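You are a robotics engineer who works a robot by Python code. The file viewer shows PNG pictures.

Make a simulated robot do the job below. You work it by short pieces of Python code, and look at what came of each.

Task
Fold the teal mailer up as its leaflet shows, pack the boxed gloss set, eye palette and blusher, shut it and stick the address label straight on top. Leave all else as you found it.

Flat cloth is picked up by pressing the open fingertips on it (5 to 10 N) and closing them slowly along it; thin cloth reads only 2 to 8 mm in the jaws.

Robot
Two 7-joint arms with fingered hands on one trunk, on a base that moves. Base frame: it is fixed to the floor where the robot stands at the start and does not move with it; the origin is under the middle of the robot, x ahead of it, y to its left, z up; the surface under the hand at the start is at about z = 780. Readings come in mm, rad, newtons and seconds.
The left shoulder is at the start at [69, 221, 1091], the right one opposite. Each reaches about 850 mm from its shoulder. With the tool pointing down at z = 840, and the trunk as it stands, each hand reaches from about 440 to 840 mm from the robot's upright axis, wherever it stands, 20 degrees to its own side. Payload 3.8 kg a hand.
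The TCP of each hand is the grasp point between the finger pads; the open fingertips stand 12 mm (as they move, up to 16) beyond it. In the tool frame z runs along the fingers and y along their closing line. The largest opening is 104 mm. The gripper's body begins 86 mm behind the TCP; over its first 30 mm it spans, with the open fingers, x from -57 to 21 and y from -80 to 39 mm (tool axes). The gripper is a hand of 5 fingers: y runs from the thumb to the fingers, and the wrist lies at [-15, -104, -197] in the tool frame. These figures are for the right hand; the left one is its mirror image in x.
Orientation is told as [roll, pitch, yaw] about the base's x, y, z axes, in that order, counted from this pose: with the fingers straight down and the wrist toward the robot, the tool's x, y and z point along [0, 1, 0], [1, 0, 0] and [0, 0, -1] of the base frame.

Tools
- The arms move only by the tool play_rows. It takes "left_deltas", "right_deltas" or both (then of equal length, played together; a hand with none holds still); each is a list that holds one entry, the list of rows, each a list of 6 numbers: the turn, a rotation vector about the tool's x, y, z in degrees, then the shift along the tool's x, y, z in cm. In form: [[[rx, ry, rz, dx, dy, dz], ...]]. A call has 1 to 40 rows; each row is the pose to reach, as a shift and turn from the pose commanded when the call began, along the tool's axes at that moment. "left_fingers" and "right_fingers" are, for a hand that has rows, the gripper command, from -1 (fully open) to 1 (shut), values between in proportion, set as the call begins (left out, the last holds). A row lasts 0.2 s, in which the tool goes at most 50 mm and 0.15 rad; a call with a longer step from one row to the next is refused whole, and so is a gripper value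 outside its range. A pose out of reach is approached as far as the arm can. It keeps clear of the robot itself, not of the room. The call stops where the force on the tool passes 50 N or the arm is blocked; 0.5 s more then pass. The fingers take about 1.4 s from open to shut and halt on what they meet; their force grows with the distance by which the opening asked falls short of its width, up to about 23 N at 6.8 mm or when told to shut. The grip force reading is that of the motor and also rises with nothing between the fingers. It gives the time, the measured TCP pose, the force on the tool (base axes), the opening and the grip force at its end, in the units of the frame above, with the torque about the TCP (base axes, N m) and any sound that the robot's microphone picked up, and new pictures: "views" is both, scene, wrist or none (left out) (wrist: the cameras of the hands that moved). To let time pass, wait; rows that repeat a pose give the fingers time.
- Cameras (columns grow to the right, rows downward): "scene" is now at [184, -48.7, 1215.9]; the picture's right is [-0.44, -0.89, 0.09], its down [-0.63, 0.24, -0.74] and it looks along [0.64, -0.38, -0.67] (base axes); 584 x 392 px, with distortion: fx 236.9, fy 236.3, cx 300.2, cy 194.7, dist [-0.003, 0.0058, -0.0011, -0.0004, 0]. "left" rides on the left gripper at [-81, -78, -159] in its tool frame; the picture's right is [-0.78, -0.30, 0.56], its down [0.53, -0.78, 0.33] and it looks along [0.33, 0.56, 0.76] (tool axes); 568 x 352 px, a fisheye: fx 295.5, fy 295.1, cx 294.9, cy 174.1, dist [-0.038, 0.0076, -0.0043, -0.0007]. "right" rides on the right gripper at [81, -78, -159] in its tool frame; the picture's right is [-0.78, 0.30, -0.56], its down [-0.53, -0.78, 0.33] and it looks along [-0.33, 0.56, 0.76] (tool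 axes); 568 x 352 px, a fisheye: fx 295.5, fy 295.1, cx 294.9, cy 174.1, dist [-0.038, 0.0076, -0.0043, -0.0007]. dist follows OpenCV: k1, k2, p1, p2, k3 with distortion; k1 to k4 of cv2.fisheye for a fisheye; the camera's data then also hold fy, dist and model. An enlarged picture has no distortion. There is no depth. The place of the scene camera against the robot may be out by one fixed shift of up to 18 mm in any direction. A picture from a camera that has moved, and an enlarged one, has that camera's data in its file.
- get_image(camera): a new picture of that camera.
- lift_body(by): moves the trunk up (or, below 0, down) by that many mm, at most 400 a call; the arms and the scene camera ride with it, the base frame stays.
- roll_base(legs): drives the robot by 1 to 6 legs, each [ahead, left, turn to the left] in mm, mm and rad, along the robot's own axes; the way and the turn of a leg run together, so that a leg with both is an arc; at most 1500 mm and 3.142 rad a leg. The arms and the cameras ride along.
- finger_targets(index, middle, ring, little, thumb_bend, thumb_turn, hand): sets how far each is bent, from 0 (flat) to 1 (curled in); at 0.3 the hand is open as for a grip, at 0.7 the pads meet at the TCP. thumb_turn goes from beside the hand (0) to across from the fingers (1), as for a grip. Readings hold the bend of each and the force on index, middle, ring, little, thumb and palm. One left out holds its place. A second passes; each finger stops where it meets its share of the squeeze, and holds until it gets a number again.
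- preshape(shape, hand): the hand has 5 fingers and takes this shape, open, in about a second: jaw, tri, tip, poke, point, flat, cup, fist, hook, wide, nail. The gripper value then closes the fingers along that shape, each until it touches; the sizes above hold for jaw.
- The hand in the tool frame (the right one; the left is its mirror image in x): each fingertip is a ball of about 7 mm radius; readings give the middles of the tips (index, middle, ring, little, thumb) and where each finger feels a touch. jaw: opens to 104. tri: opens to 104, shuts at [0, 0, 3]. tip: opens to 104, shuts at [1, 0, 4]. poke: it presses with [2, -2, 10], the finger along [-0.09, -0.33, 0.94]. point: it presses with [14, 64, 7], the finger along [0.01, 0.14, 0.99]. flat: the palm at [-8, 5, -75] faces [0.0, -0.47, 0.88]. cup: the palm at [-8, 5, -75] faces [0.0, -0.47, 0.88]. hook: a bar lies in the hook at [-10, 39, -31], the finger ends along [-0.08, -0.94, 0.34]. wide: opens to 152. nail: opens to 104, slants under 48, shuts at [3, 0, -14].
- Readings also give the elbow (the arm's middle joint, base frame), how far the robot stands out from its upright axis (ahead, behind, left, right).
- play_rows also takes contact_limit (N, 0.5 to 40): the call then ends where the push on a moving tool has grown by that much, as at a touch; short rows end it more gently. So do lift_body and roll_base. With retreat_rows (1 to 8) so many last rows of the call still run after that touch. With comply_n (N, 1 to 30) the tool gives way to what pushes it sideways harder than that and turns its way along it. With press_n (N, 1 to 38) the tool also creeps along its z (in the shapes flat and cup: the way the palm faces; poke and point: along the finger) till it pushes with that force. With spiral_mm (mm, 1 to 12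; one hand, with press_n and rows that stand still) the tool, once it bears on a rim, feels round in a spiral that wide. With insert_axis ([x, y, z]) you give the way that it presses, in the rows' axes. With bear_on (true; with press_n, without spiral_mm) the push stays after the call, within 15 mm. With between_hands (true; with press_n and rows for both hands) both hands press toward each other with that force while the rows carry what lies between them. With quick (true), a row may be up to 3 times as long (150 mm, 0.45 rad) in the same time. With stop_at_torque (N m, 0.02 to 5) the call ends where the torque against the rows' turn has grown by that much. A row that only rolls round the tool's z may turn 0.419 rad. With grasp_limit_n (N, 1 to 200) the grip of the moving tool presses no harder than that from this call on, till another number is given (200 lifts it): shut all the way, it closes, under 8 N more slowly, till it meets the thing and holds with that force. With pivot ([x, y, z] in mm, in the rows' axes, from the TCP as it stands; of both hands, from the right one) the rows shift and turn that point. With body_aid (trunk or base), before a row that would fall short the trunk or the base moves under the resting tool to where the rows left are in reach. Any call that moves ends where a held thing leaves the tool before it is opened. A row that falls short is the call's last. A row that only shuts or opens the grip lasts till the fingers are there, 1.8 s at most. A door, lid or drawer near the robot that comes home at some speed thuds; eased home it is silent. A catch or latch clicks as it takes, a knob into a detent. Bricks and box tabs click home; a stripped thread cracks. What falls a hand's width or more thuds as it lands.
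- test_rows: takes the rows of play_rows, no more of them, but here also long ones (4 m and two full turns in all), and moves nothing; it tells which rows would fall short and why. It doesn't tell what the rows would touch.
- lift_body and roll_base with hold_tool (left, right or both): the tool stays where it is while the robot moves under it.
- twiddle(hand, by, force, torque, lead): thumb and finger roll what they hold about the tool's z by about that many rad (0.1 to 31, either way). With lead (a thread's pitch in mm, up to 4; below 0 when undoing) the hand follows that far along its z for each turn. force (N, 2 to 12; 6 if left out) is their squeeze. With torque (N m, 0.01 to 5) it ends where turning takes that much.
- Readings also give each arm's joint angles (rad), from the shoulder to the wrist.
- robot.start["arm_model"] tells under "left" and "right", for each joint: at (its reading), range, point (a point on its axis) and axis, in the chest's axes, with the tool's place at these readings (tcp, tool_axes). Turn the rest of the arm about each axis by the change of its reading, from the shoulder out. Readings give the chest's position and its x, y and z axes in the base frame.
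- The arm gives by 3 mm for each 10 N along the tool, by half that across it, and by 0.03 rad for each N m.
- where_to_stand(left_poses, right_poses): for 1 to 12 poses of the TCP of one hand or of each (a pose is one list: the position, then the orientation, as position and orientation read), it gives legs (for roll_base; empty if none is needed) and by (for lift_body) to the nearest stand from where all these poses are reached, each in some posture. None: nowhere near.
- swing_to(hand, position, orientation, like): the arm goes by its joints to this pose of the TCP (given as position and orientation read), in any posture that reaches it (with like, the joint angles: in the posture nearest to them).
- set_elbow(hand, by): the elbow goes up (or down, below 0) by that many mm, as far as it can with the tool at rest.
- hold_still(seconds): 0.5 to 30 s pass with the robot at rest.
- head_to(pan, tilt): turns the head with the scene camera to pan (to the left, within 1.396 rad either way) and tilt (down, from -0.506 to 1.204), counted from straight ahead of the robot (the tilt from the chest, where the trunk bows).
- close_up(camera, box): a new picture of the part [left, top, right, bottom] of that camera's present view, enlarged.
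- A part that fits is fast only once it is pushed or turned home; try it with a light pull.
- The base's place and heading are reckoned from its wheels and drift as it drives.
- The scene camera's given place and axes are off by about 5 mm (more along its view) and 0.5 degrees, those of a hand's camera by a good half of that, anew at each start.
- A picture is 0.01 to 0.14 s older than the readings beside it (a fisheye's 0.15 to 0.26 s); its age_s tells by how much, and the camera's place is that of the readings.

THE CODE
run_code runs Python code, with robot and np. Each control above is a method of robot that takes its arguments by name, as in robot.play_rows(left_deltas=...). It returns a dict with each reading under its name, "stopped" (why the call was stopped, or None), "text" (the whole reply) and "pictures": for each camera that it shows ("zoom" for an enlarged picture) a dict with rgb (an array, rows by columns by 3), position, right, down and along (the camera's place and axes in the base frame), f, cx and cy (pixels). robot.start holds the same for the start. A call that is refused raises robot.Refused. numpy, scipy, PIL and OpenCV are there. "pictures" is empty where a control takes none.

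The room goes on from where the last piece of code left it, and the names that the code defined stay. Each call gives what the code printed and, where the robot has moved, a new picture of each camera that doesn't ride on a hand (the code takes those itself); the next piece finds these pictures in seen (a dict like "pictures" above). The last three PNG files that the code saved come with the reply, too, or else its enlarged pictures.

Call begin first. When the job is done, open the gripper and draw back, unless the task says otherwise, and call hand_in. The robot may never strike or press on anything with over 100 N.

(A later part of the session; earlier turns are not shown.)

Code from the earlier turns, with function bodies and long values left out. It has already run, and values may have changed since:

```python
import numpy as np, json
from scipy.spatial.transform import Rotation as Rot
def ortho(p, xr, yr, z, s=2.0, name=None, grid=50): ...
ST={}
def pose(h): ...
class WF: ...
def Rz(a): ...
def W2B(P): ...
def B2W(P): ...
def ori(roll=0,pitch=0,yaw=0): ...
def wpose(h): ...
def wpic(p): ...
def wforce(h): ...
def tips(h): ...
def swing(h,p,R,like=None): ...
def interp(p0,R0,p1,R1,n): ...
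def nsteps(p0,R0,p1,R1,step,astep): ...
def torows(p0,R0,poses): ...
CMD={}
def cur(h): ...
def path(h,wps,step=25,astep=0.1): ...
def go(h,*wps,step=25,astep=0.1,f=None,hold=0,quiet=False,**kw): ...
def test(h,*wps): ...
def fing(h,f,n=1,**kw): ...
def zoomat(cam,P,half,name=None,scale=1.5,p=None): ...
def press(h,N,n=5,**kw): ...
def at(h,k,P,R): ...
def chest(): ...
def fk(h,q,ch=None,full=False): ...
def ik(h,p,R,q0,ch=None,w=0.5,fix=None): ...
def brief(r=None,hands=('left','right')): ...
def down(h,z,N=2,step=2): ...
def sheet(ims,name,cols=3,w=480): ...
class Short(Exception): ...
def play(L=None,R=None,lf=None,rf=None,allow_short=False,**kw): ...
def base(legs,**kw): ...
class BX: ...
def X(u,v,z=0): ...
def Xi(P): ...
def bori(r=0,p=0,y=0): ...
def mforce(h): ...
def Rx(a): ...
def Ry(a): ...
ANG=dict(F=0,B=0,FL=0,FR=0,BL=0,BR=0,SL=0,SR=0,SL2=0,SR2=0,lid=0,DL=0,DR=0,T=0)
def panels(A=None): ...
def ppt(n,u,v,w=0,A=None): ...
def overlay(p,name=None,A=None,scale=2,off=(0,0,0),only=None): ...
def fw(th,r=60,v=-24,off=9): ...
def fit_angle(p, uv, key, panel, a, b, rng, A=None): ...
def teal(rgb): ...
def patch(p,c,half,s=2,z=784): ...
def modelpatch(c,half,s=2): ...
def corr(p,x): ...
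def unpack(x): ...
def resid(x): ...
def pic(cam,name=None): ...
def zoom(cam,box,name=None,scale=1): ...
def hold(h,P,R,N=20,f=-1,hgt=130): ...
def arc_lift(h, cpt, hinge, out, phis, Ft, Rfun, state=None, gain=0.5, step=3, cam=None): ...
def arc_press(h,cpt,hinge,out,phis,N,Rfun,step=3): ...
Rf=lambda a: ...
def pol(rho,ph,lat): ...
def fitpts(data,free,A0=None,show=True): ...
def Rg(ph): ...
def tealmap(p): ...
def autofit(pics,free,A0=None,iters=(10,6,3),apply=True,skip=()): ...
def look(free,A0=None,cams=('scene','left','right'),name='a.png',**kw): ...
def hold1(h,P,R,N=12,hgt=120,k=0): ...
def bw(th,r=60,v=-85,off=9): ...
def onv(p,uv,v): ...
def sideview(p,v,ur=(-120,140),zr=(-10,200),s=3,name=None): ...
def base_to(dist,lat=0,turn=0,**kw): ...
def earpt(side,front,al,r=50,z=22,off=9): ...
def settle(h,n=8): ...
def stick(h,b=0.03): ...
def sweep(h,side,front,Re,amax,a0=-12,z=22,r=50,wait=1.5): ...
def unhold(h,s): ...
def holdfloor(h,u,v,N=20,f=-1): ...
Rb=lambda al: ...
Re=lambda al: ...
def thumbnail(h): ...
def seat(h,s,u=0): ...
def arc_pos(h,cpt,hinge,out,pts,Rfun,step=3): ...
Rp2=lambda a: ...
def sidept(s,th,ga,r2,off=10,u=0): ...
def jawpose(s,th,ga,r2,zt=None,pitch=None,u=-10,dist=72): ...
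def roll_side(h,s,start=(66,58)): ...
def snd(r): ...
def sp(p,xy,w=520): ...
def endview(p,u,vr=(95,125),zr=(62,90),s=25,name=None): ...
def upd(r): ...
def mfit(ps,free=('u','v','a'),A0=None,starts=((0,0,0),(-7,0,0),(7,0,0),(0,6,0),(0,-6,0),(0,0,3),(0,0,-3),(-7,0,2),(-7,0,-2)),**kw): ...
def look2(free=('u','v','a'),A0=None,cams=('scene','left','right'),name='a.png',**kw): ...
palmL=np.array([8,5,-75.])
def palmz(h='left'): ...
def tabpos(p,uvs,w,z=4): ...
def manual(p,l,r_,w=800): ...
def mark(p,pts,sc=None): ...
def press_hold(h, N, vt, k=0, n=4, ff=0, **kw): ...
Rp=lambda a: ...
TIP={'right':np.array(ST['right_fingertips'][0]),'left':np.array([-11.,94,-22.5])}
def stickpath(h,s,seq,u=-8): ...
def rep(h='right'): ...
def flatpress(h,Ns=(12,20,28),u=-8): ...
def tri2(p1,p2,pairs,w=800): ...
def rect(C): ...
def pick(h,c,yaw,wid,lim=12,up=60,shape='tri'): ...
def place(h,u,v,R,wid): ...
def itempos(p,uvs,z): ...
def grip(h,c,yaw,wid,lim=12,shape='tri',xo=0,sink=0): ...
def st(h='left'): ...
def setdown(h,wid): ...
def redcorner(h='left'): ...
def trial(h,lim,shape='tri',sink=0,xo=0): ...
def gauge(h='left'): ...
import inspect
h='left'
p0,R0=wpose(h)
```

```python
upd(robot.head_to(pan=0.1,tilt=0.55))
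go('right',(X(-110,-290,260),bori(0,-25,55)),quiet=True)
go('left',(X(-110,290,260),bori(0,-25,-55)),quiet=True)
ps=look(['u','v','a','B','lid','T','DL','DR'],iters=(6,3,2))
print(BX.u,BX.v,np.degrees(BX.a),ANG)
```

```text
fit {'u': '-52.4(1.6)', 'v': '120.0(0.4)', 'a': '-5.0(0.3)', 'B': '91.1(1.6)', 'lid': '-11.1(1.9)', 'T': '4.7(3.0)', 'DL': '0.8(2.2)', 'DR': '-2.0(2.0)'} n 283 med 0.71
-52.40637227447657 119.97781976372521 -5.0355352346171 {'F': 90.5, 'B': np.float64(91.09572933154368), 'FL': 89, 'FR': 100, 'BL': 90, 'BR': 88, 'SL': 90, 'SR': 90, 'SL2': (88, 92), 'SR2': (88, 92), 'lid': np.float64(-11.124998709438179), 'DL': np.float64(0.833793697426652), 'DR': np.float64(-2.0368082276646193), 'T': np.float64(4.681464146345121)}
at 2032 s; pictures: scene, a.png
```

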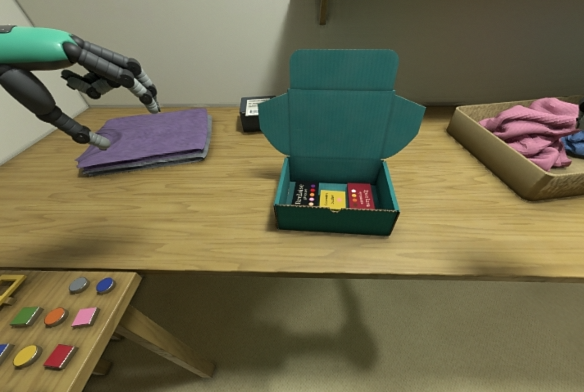

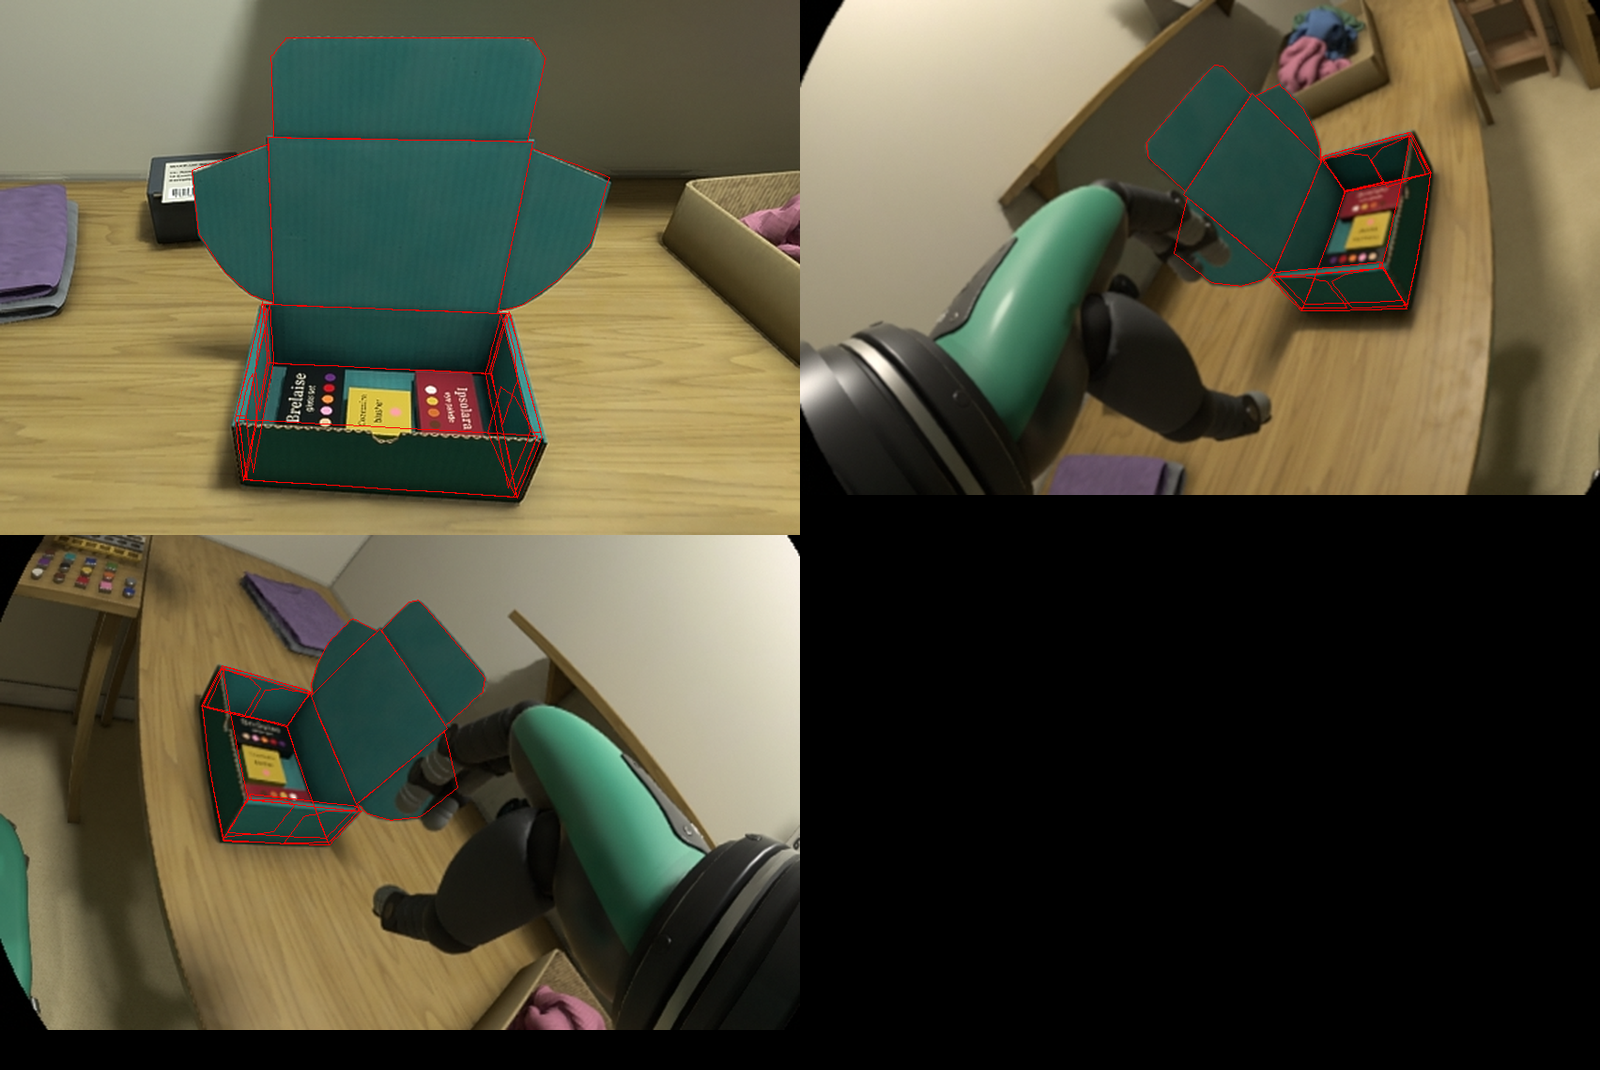

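```python
base_to(620,0)
for h in ('left','right'):
    fing(h,-1,1,grasp_limit_n=200)
    upd(robot.preshape(shape='flat',hand=h)); settle(h)
    print(h,ST[h+'_fingertips'],[ (k,ST[k]) for k in ST if k.startswith(h) and 'bend' in k])
G={}
for b in (0.1,0.15,0.2):
    upd(robot.finger_targets(index=b,hand='left')); settle('left'); print(b,ST['left_fingertips'][0])
print(ST['text'])
ps=[pic('left'),pic('right')]; sheet(ps,'a.png',2,800)
```

```text
t=2033 stop=
 left p=[-160.   414.8 1040.7] o=[  0.4 -24.8 -59.7] F=[ 0.2 -0.3 -0.6] open=66.2 ff=[0.0, 0.1, 0.0, 0.0, 0.1, 0.0]
 right p=[-208.2 -162.  1040.6] o=[  0.1 -25.   50.2] F=[ 0.7  0.6 -0.3] open=37.5 ff=[0.1, 0.0, 0.0, 0.0, 0.0, 0.0]
base [-666.9  175.7    0. ] -4.7 [533.0, 356.0, 535.0, 568.0]
left [[-11.0, 92.4, -20.0], [11.3, 105.2, -20.3], [33.1, 97.8, -23.6], [55.2, 75.7, -35.5], [-39.9, 57.1, -47.2]] [('left_bend', [0.02, 0.0, 0.0, 0.0, 0.7, 0.0])]
right [[12.3, 96.3, -23.7], [-10.4, 105.9, -19.8], [-32.6, 98.8, -24.1], [-54.8, 74.9, -35.8], [39.7, 56.9, -47.8]] [('right_bend', [0.0, 0.0, 0.0, 0.0, 0.7, 0.0])]
0.1 [-9.6, 84.0, -11.3]
0.15 [-7.4, 78.3, -6.9]
0.2 [-8.2, 73.5, -4.3]
clock: 2052.5
left_position: [602.0, 202.4, 1040.0]
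left_orientation: [0.007, -0.433, -1.292]
left_wrist_force: [-1.1, 0.6, 0.5]
left_mean force: [-0.03, -0.17, 0.22]
left_ft_torque: [0.01, 0.01, -0.01]
left_opening: 41.3
left_gripper_force: 0.1
left_shape: fingers
left_bend: [0.19, 0.0, 0.0, 0.02, 0.72, 0.05]
left_finger forces: [0.0, 0.0, 0.0, 0.1, 0.0, 0.0]
left_fingertips: [[-8.2, 73.5, -4.3], [11.3, 105.2, -20.3], [33.1, 97.8, -23.6], [54.2, 74.7, -33.9], [-39.9, 57.1, -47.2]]
left_joint angles: [0.707, 0.955, 0.26, 1.951, 1.772, -1.499, -0.431]
left_elbow: [369.7, 472.8, 931.3]
right_position: [413.6, -345.6, 1040.9]
right_orientation: [0.001, -0.438, 0.628]
right_wrist_force: [0.2, 0.9, 0.3]
right_mean force: [0.29, 0.33, -0.14]
right_ft_torque: [-0.01, -0.01, -0.01]
right_opening: 0.1
right_gripper_force: 0.0
right_shape: flat
right_bend: [0.0, 0.0, 0.0, 0.0, 0.7, 0.0]
right_finger forces: [0.0, 0.0, 0.1, 0.1, 0.0, 0.0]
right_fingertips: [[12.3, 96.3, -23.7], [-10.4, 105.9, -19.8], [-32.6, 98.8, -24.1], [-54.8, 74.9, -35.8], [39.7, 56.9, -47.8]]
right_joint angles: [0.517, 1.241, 0.279, 1.904, 2.032, -1.281, -0.562]
right_elbow: [9.7, -417.7, 989.9]
trunk travel left (down, up): [-152.0, 305.0]
robot x, y, heading: [52.4, 95.2, -0.332]
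stands out: [572.0, 356.0, 535.0, 568.0]
chest position: [89.5, 82.4, 1073.7]
chest axes: [[0.9174, -0.3171, -0.2404], [0.3266, 0.9451, 0.0], [0.2272, -0.0785, 0.9707]]
head pan, tilt: [0.099, 0.55]
at 2053 s; pictures: scene, a.png
```

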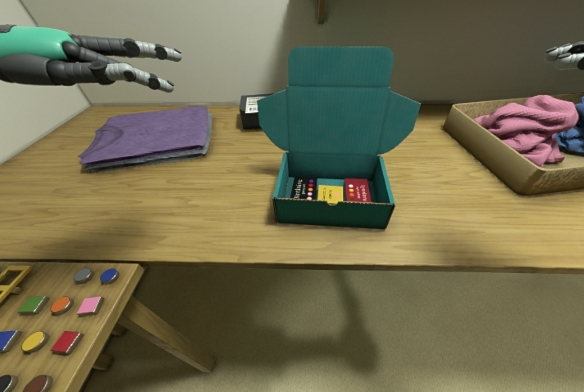

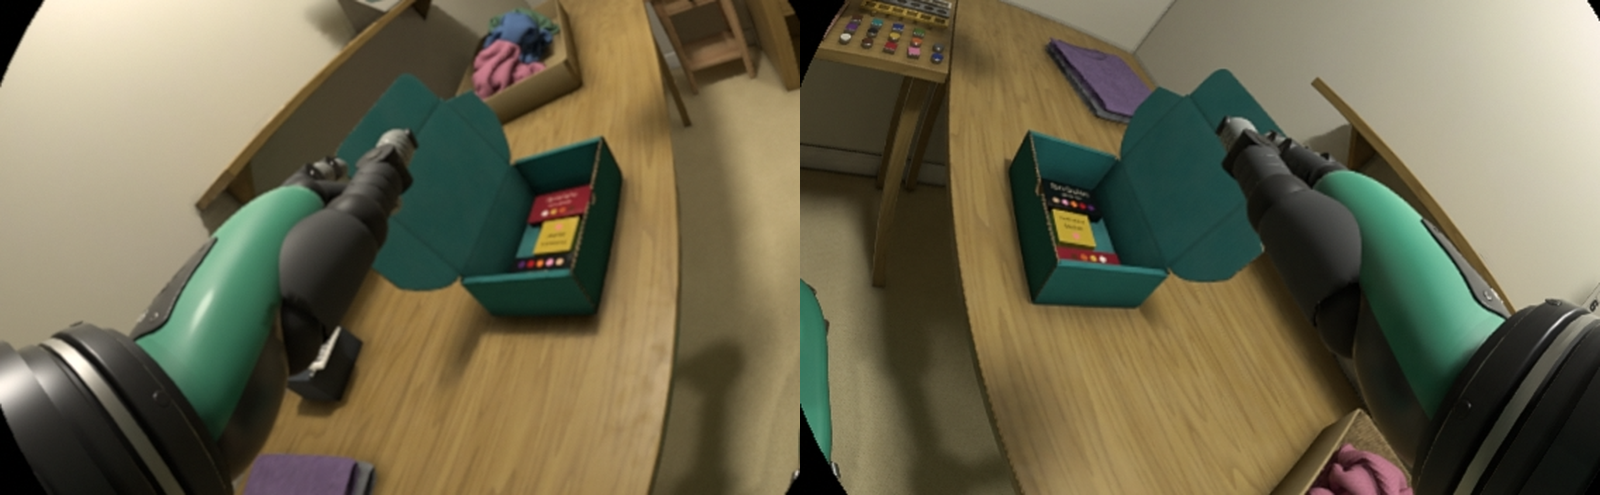

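```python
DT=np.array([0,.882,.471]); NT=np.array([0,-.471,.882]); XT=np.array([1.,0,0])
def hand_dn(d,n):
    d=np.array(d,float); d/=np.linalg.norm(d); n=np.array(n,float); n-=d*(n@d); n/=np.linalg.norm(n)
    return Rz(BX.a)@np.column_stack([np.cross(d,n),d,n])@np.column_stack([XT,DT,NT]).T
def shake(s,inw=0,dn=0):
    # handshake pose: fingers ahead, turned inward by inw, pitched down by dn; palm inward
    Ry=Rot.from_euler('y',dn,degrees=True).as_matrix(); a=np.radians(inw)
    return hand_dn(Ry@[np.cos(a),-s*np.sin(a),0],Ry@[-np.sin(a),-s*np.cos(a),0])
def lidpt(phi,r,dep,v,hu=76,hz=76.5):
    # phi: lid angle from upright (forward +), r along the lid, dep along its inner normal
    a=np.radians(phi); return np.array([hu-r*np.sin(a)-dep*np.cos(a),v,hz+r*np.cos(a)-dep*np.sin(a)])
ps=look(['u','v','a','B','lid','T','DL','DR'],iters=(6,3,2))
print(np.round(Xi(ppt('lid',151,0)),1),np.round(Xi(ppt('lid',298,0)),1),np.round(Xi(ppt('T',367,0)),1),np.round(Xi(ppt('DL',245,168.5)),1),np.round(Xi(ppt('DR',245,-168.5)),1))
cT=66*DT-59.5*NT+[-15,0,0]
Rt=bori(0,2,0); print(np.round(Rz(-BX.a)@Rt@DT,2))
test('right',(X(108,0,310)-Rt@cT,Rt),(X(30,0,225)-Rt@cT,Rt))
for h,s in (('left',1),('right',-1)):
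    c=np.array([-8*s,78,-7.]); R=shake(s,0,25)
    test(h,(X(100,s*185,170)-R@c,R),(X(40,s*112,180)-R@c,R),(X(-35,s*112,105)-R@c,R))
```

```text
fit {'u': '-47.3(1.5)', 'v': '119.4(0.4)', 'a': '-5.1(0.3)', 'B': '95.8(1.1)', 'lid': '-15.7(1.3)', 'T': '0.6(4.2)', 'DL': '0.6(2.1)', 'DR': '-2.4(1.8)'} n 272 med 0.66
[68.5  0.  77.4] [ 93.9   0.  222.2] [105.1  -0.  290.3] [ 84.1 168.5 170.1] [  87.4 -168.4  169.5]
[ 0.87 -0.   -0.5 ]
every row is in reach
right fingertips at the last pose, as now bent (base frame): [[684.0, -100.0, 1009.0], [686.0, -124.0, 1004.0], [671.0, -144.0, 1009.0], [643.0, -157.0, 1021.0], [658.0, -61.0, 1033.0]]
every row is in reach
left fingertips at the last pose, as now bent (base frame): [[638.0, 1.0, 888.0], [659.0, 25.0, 862.0], [642.0, 31.0, 845.0], [611.0, 39.0, 837.0], [632.0, 36.0, 931.0]]
every row is in reach
right fingertips at the last pose, as now bent (base frame): [[568.0, -232.0, 887.0], [568.0, -233.0, 862.0], [551.0, -227.0, 845.0], [521.0, -216.0, 836.0], [540.0, -224.0, 931.0]]
at 2053 s; pictures: scene, a.png
```

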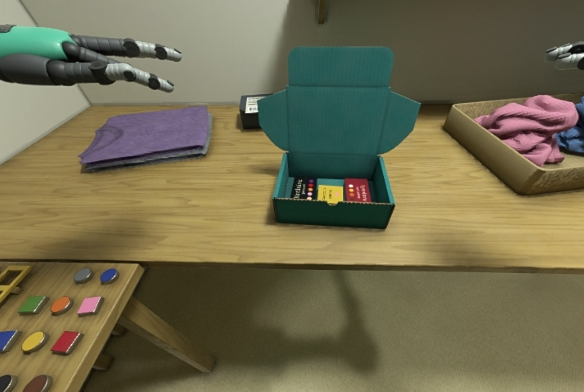

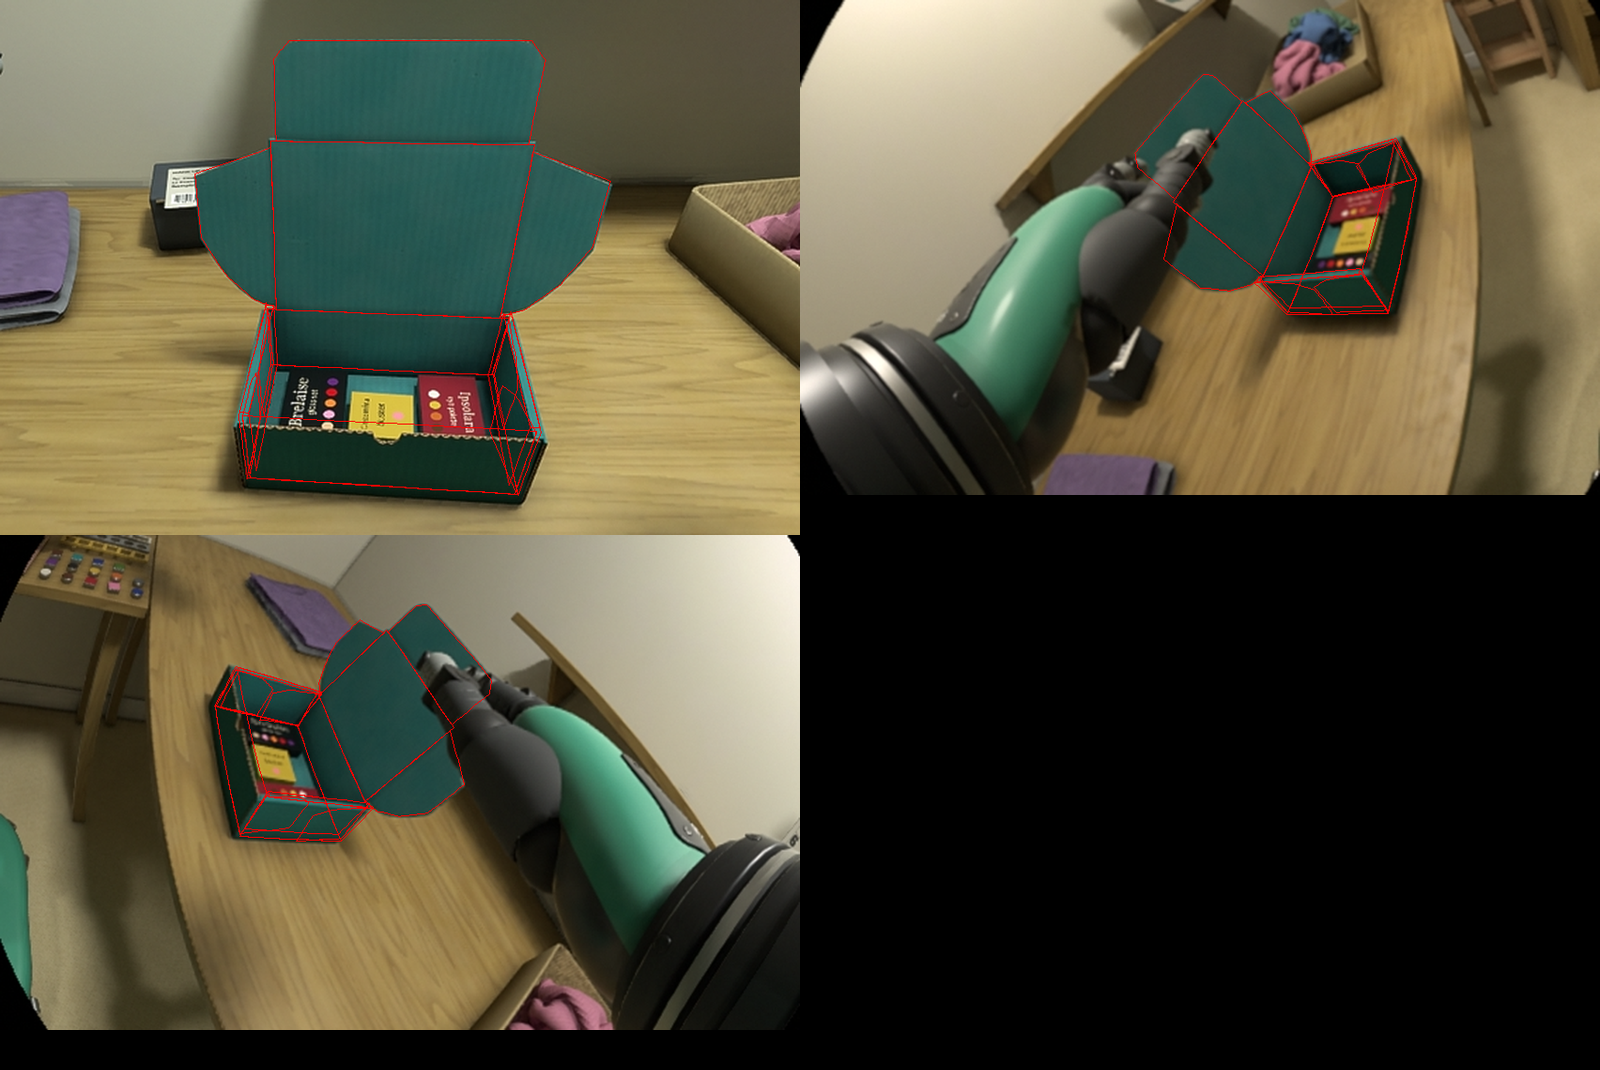

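```python
manual(ps[0],(237.5,426),(543,441))
ANG.update(B=89,lid=-9,T=2,DL=0,DR=0)
A=autofit(ps,['B','lid','T','DL','DR'],iters=(6,3,2))
print(np.round(Xi(ppt('lid',151,0)),1),np.round(Xi(ppt('lid',298,0)),1),np.round(Xi(ppt('T',367,0)),1),np.round(Xi(ppt('DL',245,168.5)),1),np.round(Xi(ppt('DR',245,-168.5)),1))
E=Xi(ppt('T',367,0))
Rt=bori(0,2,0)
go('right',(X(-20,-150,340)-Rt@cT,Rt),(X(E[0],-5,E[2]+40)-Rt@cT,Rt),(X(E[0]+2,-5,E[2]+12)-Rt@cT,Rt),step=20,hold=1,contact_limit=3)
go('left',(X(-20,270,190),bori(0,-45,-60)),quiet=True)
pp=[zoomat('scene',X(*E),80),pic('left'),pic('right')]
sheet([overlay(p,None,None,1.5) for p in pp],'a.png',2,800)
```

```text
manual -57.6 119.8 -4.7 len 227.7
fit {'B': '84.4(1.3)', 'lid': '-3.7(1.9)', 'T': '6.5(2.0)', 'DL': '3.0(1.9)', 'DR': '2.3(1.7)'} n 279 med 0.66
[83.3  0.  77.4] [107.2   0.  222.5] [110.7   0.  291.4] [ 95.2 168.4 170.7] [  96.  -168.4  170.6]
t=2069 stop=
 right p=[ -32.4  126.9 1066.4] o=[-0.3  1.9 -4.8] F=[0.9 0.1 0.5] open=0.1 ff=[0.0, 0.1, 0.0, 0.1, 0.1, 0.0]
at 2071 s; pictures: scene, a.png
```

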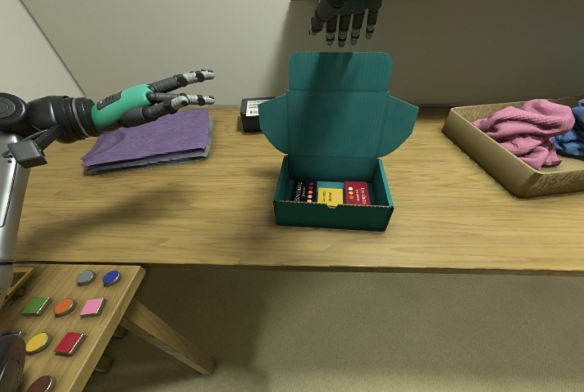

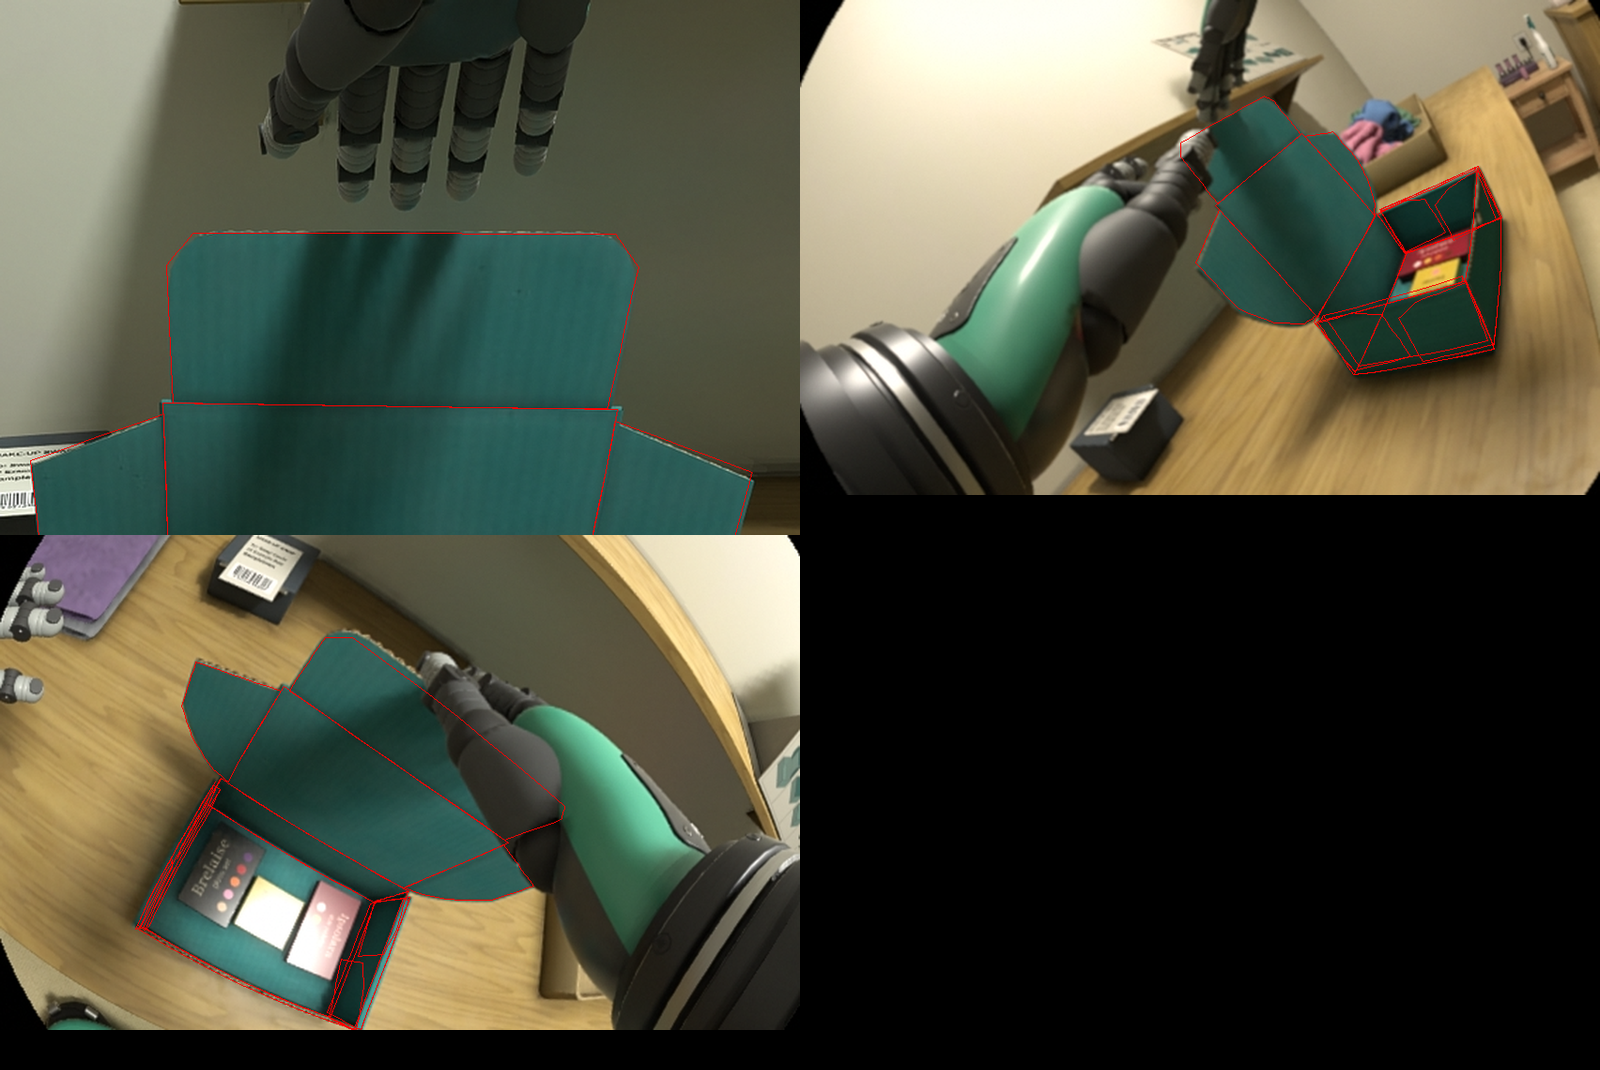

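```python
BX.u=-56
A=autofit(pp,['v','a','B','lid','T','DL','DR'],iters=(8,4,2))
print(np.round(Xi(ppt('lid',151,0)),1),np.round(Xi(ppt('lid',298,0)),1),np.round(Xi(ppt('T',367,0)),1),np.round(Xi(ppt('DL',245,168.5)),1),np.round(Xi(ppt('DR',245,-168.5)),1))
E=Xi(ppt('T',367,0)); Rt=bori(0,2,0)
go('right',(X(E[0],-5,E[2]+6)-Rt@cT,Rt),step=5,hold=1,quiet=True)
r=go('right',(X(E[0]-14,-5,E[2]-5)-Rt@cT,Rt),step=1.5,hold=2)
st('right'); print(mforce('right'))
pp=[zoomat('scene',X(*E),80),pic('left'),pic('right')]
sheet([overlay(p,None,None,1.5) for p in pp],'a.png',2,800)
```

```text
fit {'v': '121.2(0.3)', 'a': '-5.3(0.1)', 'B': '90.3(1.3)', 'lid': '-9.8(2.2)', 'T': '-3.0(2.3)', 'DL': '-2.4(1.7)', 'DR': '-5.5(1.3)'} n 203 med 0.57
[75.6  0.  77.8] [100.   -0.  222.8] [115.    0.  290.1] [ 93.9 168.4 170. ] [  97.3 -168.2  169.5]
t=2075 stop=
 right p=[ -40.8  128.7 1050.1] o=[-0.2  1.8 -5.2] F=[ 0.3 -0.   1.5] open=96.0 ff=[0.9, 0.0, 0.2, 0.0, 0.0, 0.1]
2074.7 96.0 [0.9, 0.0, 0.2, 0.0, 0.0, 0.1] [[10.6, 84.7, -27.5], None, None, None, None]
[-0.01  0.29  1.23]
at 2075 s; pictures: scene, a.png
```

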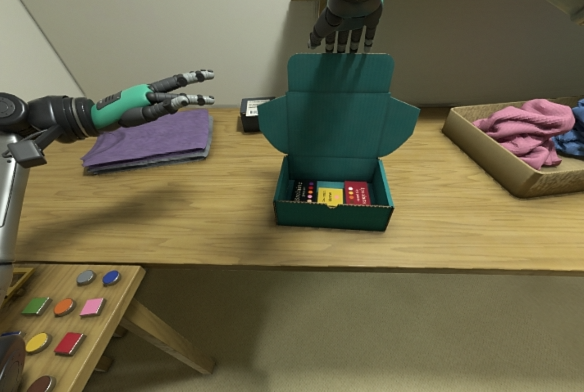

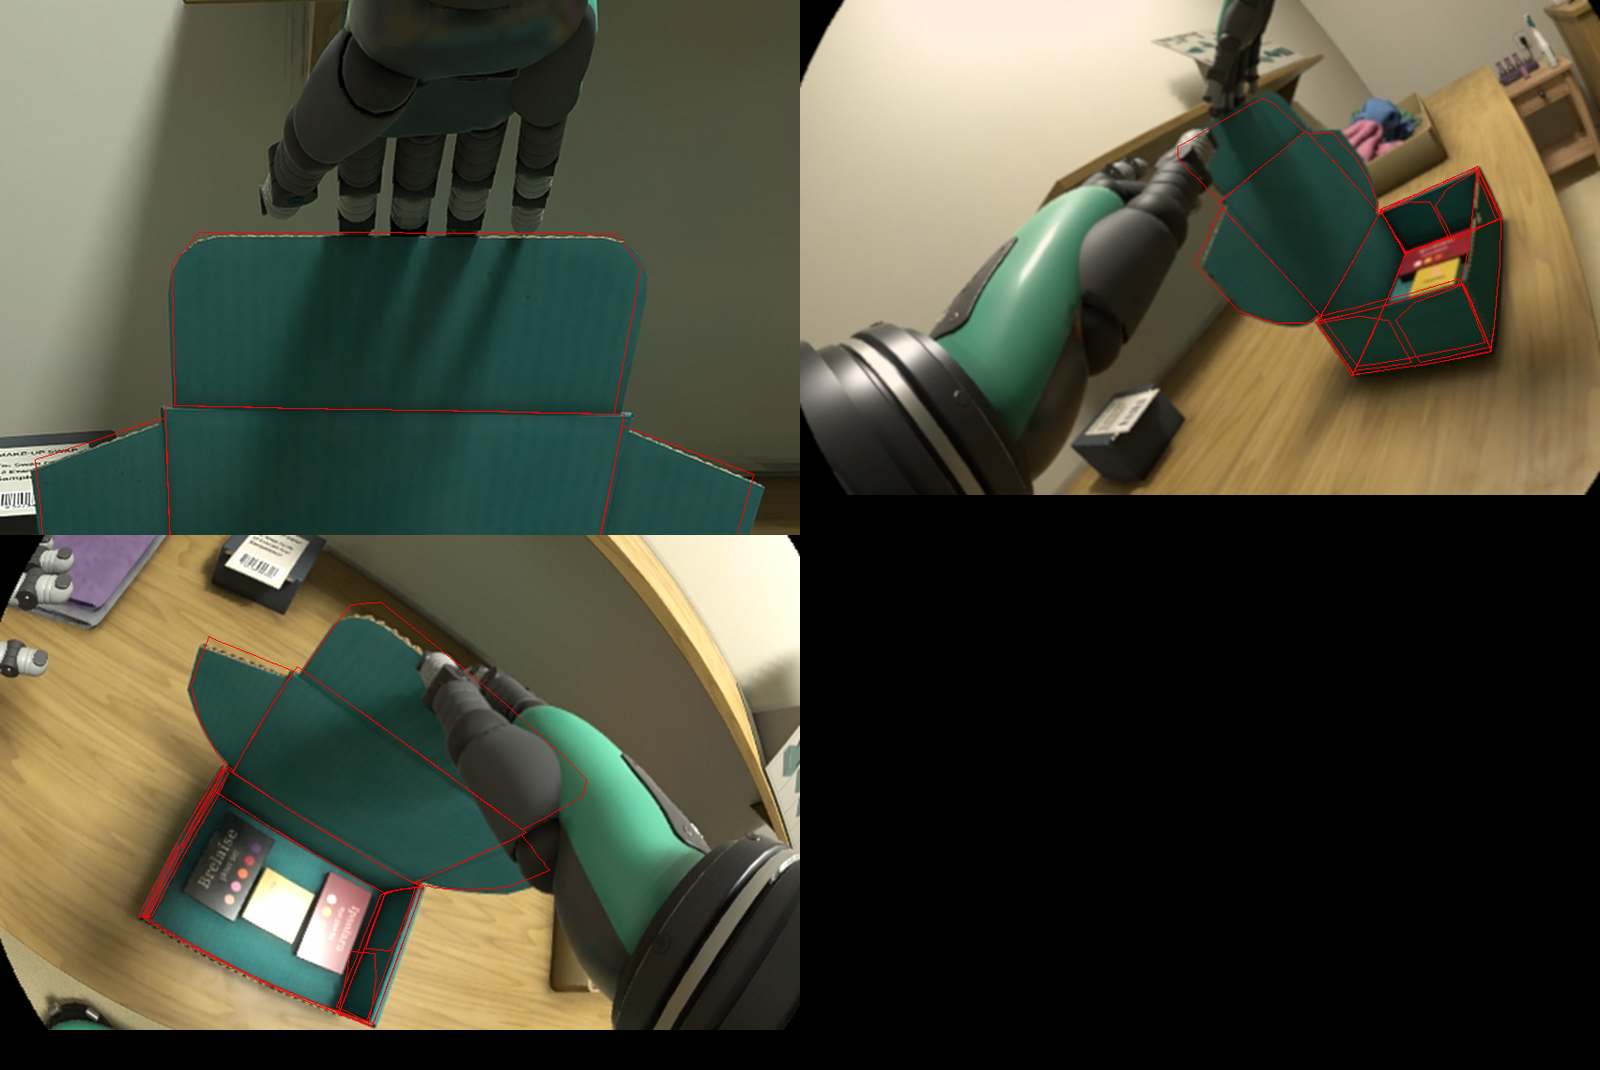

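```python
def touchpts(h):
    p,R=wpose(h); return [None if t is None else np.round(Xi(p+R@np.array(t)),1).tolist() for t in ST[h+'_touch']]
print(touchpts('right'))
cT=np.array([-15,86.5,-26.5])
CR=np.array([97,0,223.])
def tuckedge(ang,r=69): a=np.radians(ang); return X(CR[0]-r*np.sin(a),-5,CR[2]+r*np.cos(a))
for P in [X(90,-5,288),X(78,-5,286.5),tuckedge(27),tuckedge(38)]:
    r=go('right',(P-Rt@cT,Rt),step=2,hold=2,quiet=True); print(np.round(Xi(P)),mforce('right'),ST['right_finger forces'],touchpts('right'))
pp=[zoomat('scene',X(*E),80),pic('left'),pic('right')]
A=autofit(pp,['lid','T'],dict(T=45,lid=-8),iters=(10,5,2))
sheet([overlay(p,None,None,1.5) for p in pp],'a.png',2,800)
```

```text
[[99.9, 19.8, 293.9], None, None, None, None]
[ 90.  -5. 288.] [ 0.77 -0.54  1.42] [2.3, 0.0, 0.2, 0.1, 0.0, 0.0] [[87.2, 22.4, 293.5], None, None, None, None]
[ 78.  -5. 286.] [ 0.59 -0.15  2.61] [2.0, 0.0, 0.7, 0.1, 0.0, 0.0] [[72.9, 20.9, 292.8], None, [73.3, -22.6, 293.1], None, None]
[ 66.  -5. 284.] [ 0.32 -0.51  4.36] [2.2, 0.0, 0.0, 1.3, 0.1, 0.0] [[60.1, 21.5, 294.3], None, None, [56.6, -45.8, 293.9], None]
[ 55.  -5. 277.] [-0.46  0.06  7.86] [1.1, 0.0, 0.0, 8.0, 0.0, 0.1] [[44.4, 22.1, 290.9], None, None, [42.9, -45.1, 289.7], None]
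fit {'lid': '7.1(0.9)', 'T': '8.0(2.6)'} n 116 med 0.85
at 2083 s; pictures: scene, a.png
```

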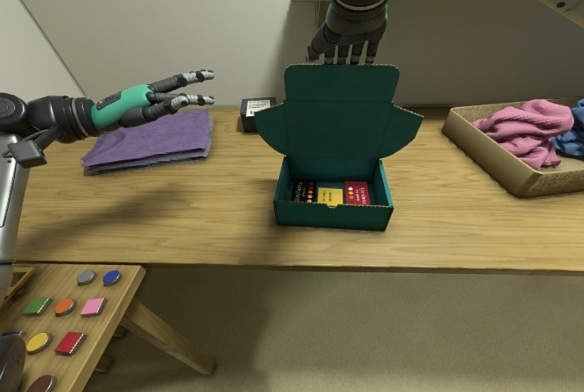

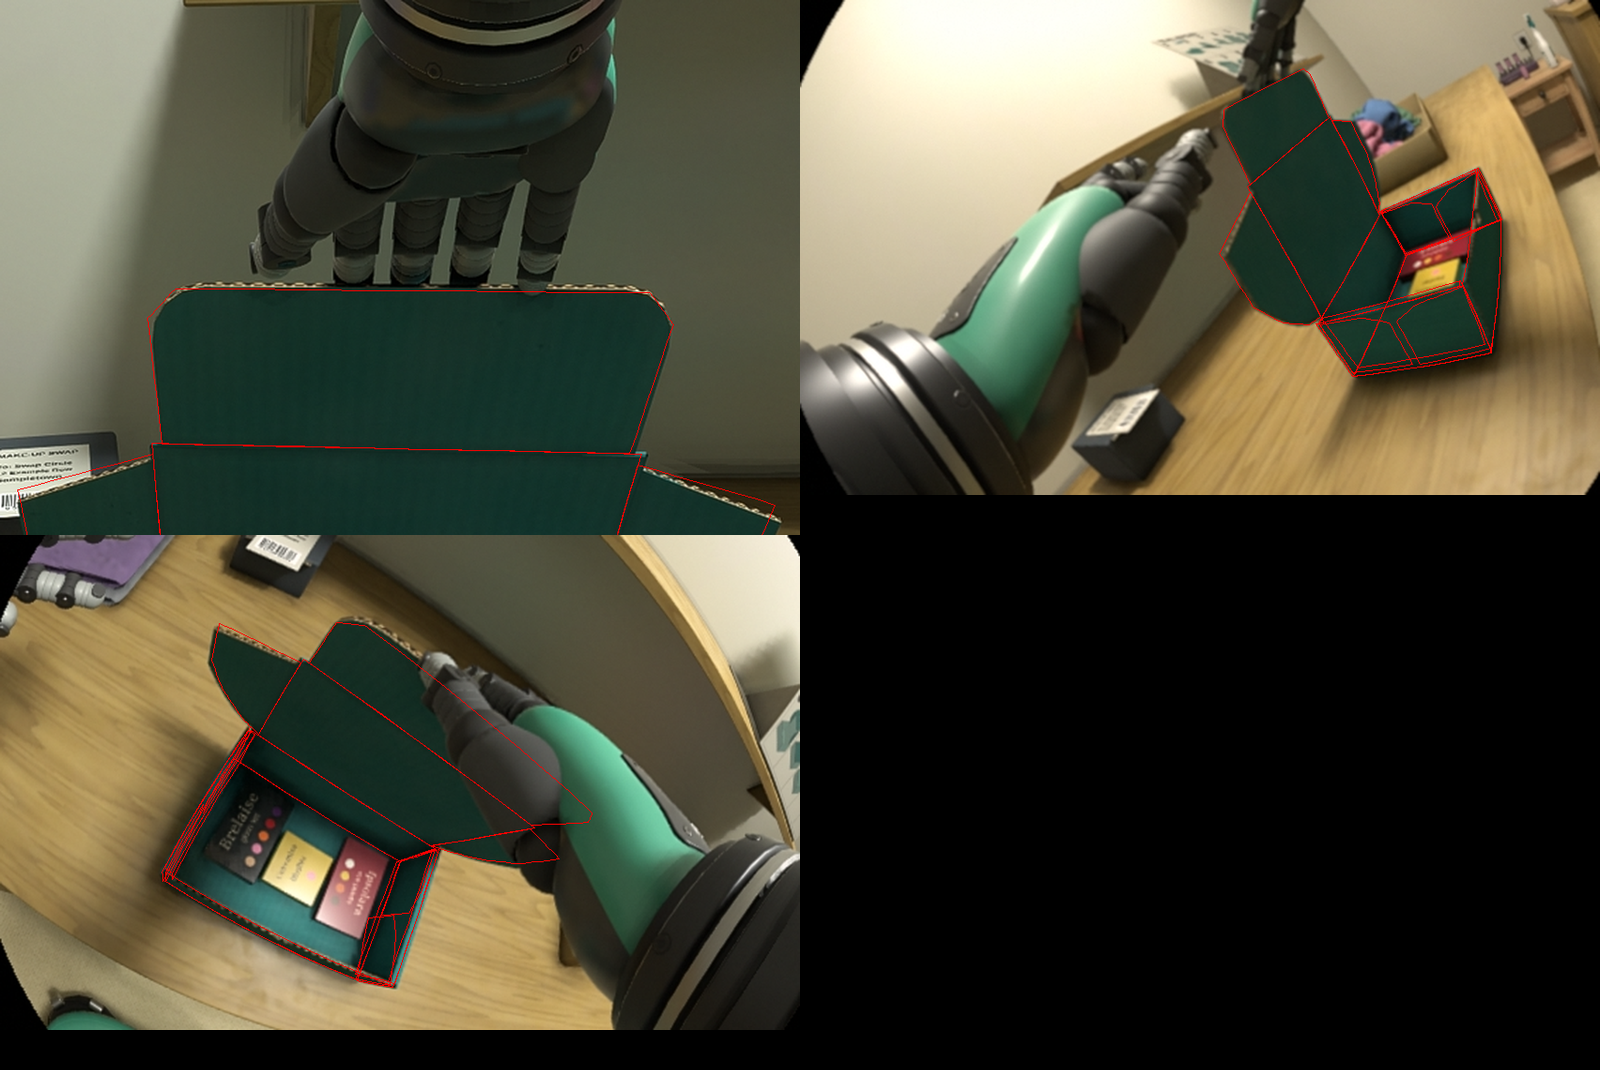

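```python
print(ST['right_touch'],ST['right_fingertips'])
tl=np.array(ST['right_touch'][0]); print(tl@DT,tl@NT, np.array(ST['right_fingertips'])@DT,np.array(ST['right_fingertips'])@NT)
cT=np.array([-15,tl[1],tl[2]])
p0,R0=cur('right'); C=p0+R0@cT; print(np.round(Xi(C),1))
for pit,dz in ((-8,0),(-18,-1),(-28,-2)):
    R=bori(0,pit,0); r=go('right',(C+[0,0,dz]-R@cT,R),step=3,astep=0.03,hold=2,quiet=True); print(pit,mforce('right'),ST['right_finger forces'],touchpts('right'))
pp=[zoomat('scene',X(*E),80),pic('left'),pic('right')]
A=autofit(pp,['lid','T'],dict(T=20,lid=3),iters=(10,5,2))
sheet([overlay(p,None,None,1.5) for p in pp],'a.png',2,800)
```

```text
[[12.4, 77.4, -32.9], None, None, [-54.8, 76.1, -31.4], None] [[11.7, 94.6, -22.3], [-10.8, 105.6, -20.0], [-32.0, 98.6, -23.3], [-55.2, 75.1, -35.0], [39.7, 56.9, -47.8]]
52.770900000000005 -65.47319999999999 [72.9339 83.7192 75.9909 49.7532 27.672 ] [-64.2252 -67.3776 -66.9912 -66.2421 -68.9595]
[ 45.6  -5.  284.1]
-8 [-0.6  -0.16  6.42] [0.6, 0.0, 0.0, 6.6, 0.1, 0.1] [[43.1, 22.3, 290.5], None, None, [42.7, -45.9, 290.9], None]
-18 [-0.48 -0.38  7.84] [0.1, 0.0, 0.1, 8.1, 0.0, 0.0] [None, None, None, [38.8, -45.1, 291.3], None]
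-28 [-0.85  0.51  8.35] [3.2, 0.1, 2.2, 6.1, 0.0, 0.0] [[47.4, 22.7, 291.7], None, [47.5, -21.4, 292.3], [45.0, -46.8, 290.9], None]
fit {'lid': '-1.3(0.7)', 'T': '23.4(2.4)'} n 71 med 0.45
at 2089 s; pictures: scene, a.png
```

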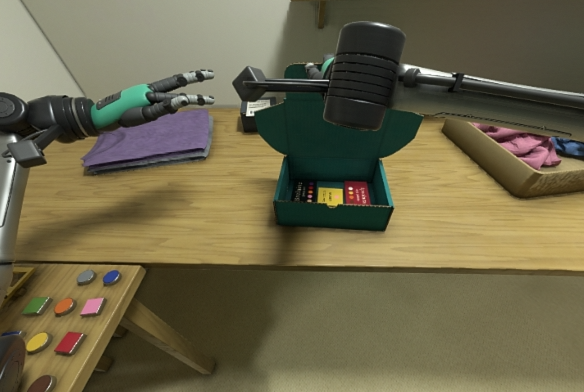

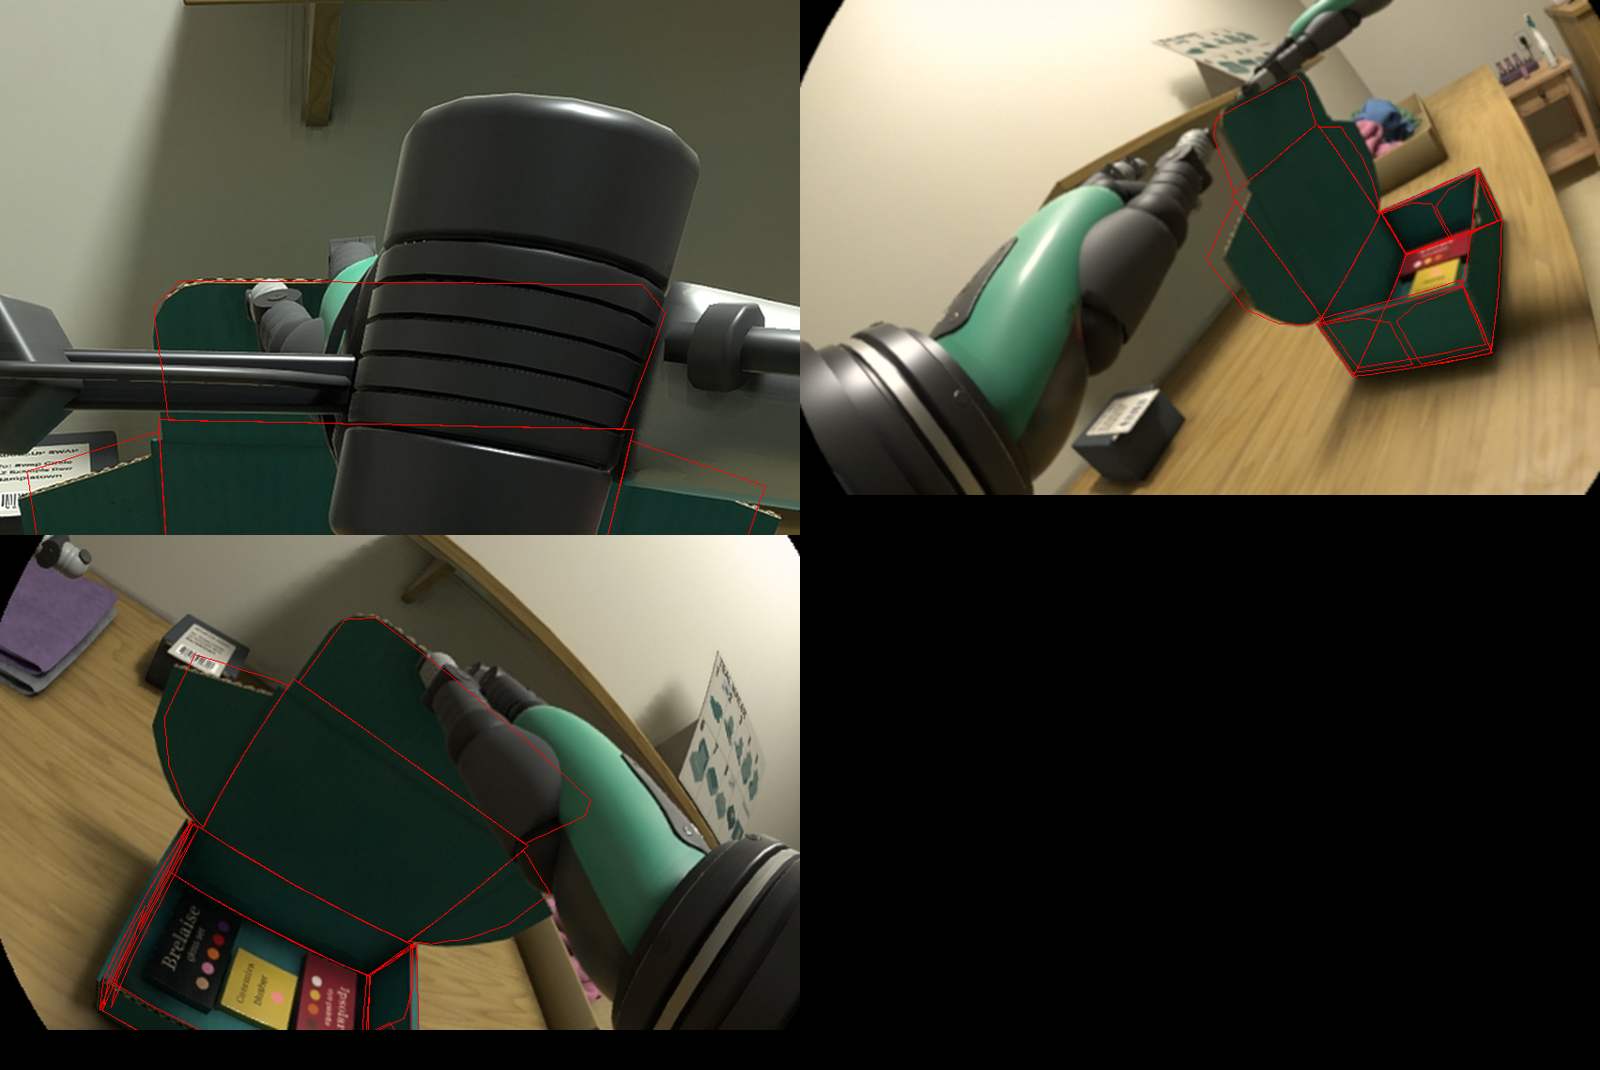

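```python
print(np.round(Xi(cur('right')[0]),1),np.round(Xi(wpose('right')[0]),1),np.degrees(Rot.from_matrix(cur('right')[1].T@wpose('right')[1]).as_rotvec()),ST['right_touch'])
for k in range(4):
    p0,R0=cur('right'); r=go('right',p0+[0,0,-3.5],step=1.2,hold=2,quiet=True); print(mforce('right'),ST['right_finger forces'],touchpts('right'))
    if np.linalg.norm(mforce('right'))>16: break
pp=[pic('left'),pic('right')]
A=autofit(pp,['lid','T'],dict(T=20,lid=5),iters=(12,5,2))
sheet([overlay(p,None,None,1.5) for p in pp],'a.png',2,800)
```

```text
[ -7.2  10.  216.7] [ -8.4  10.9 223.3] [-1.10661275 -0.4088885  -0.08647359] [[11.5, 82.0, -32.7], None, [-32.6, 82.3, -32.9], [-58.0, 79.4, -32.7], None]
[-0.96  1.16 10.59] [7.5, 0.8, 3.5, 4.4, 0.0, 0.0] [[44.8, 22.0, 290.7], [45.0, -1.6, 290.6], [45.8, -22.3, 291.8], [43.3, -45.8, 290.1], None]
[-1.66  1.51 14.32] [9.8, 0.7, 5.5, 3.1, 0.0, 0.0] [[44.6, 22.8, 291.2], [44.4, -0.4, 290.2], [44.7, -22.6, 291.7], [42.3, -45.3, 289.3], None]
[-1.86  1.17 17.74] [10.1, 4.9, 6.4, 7.6, 0.0, 0.0] [[42.8, 21.9, 290.3], [43.5, 0.2, 290.5], [43.7, -21.8, 290.3], [40.3, -44.8, 289.8], None]
fit {'lid': '6.8(0.8)', 'T': '-6.8(4.1)'} n 80 med 1.00
at 2094 s; pictures: scene, a.png
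```

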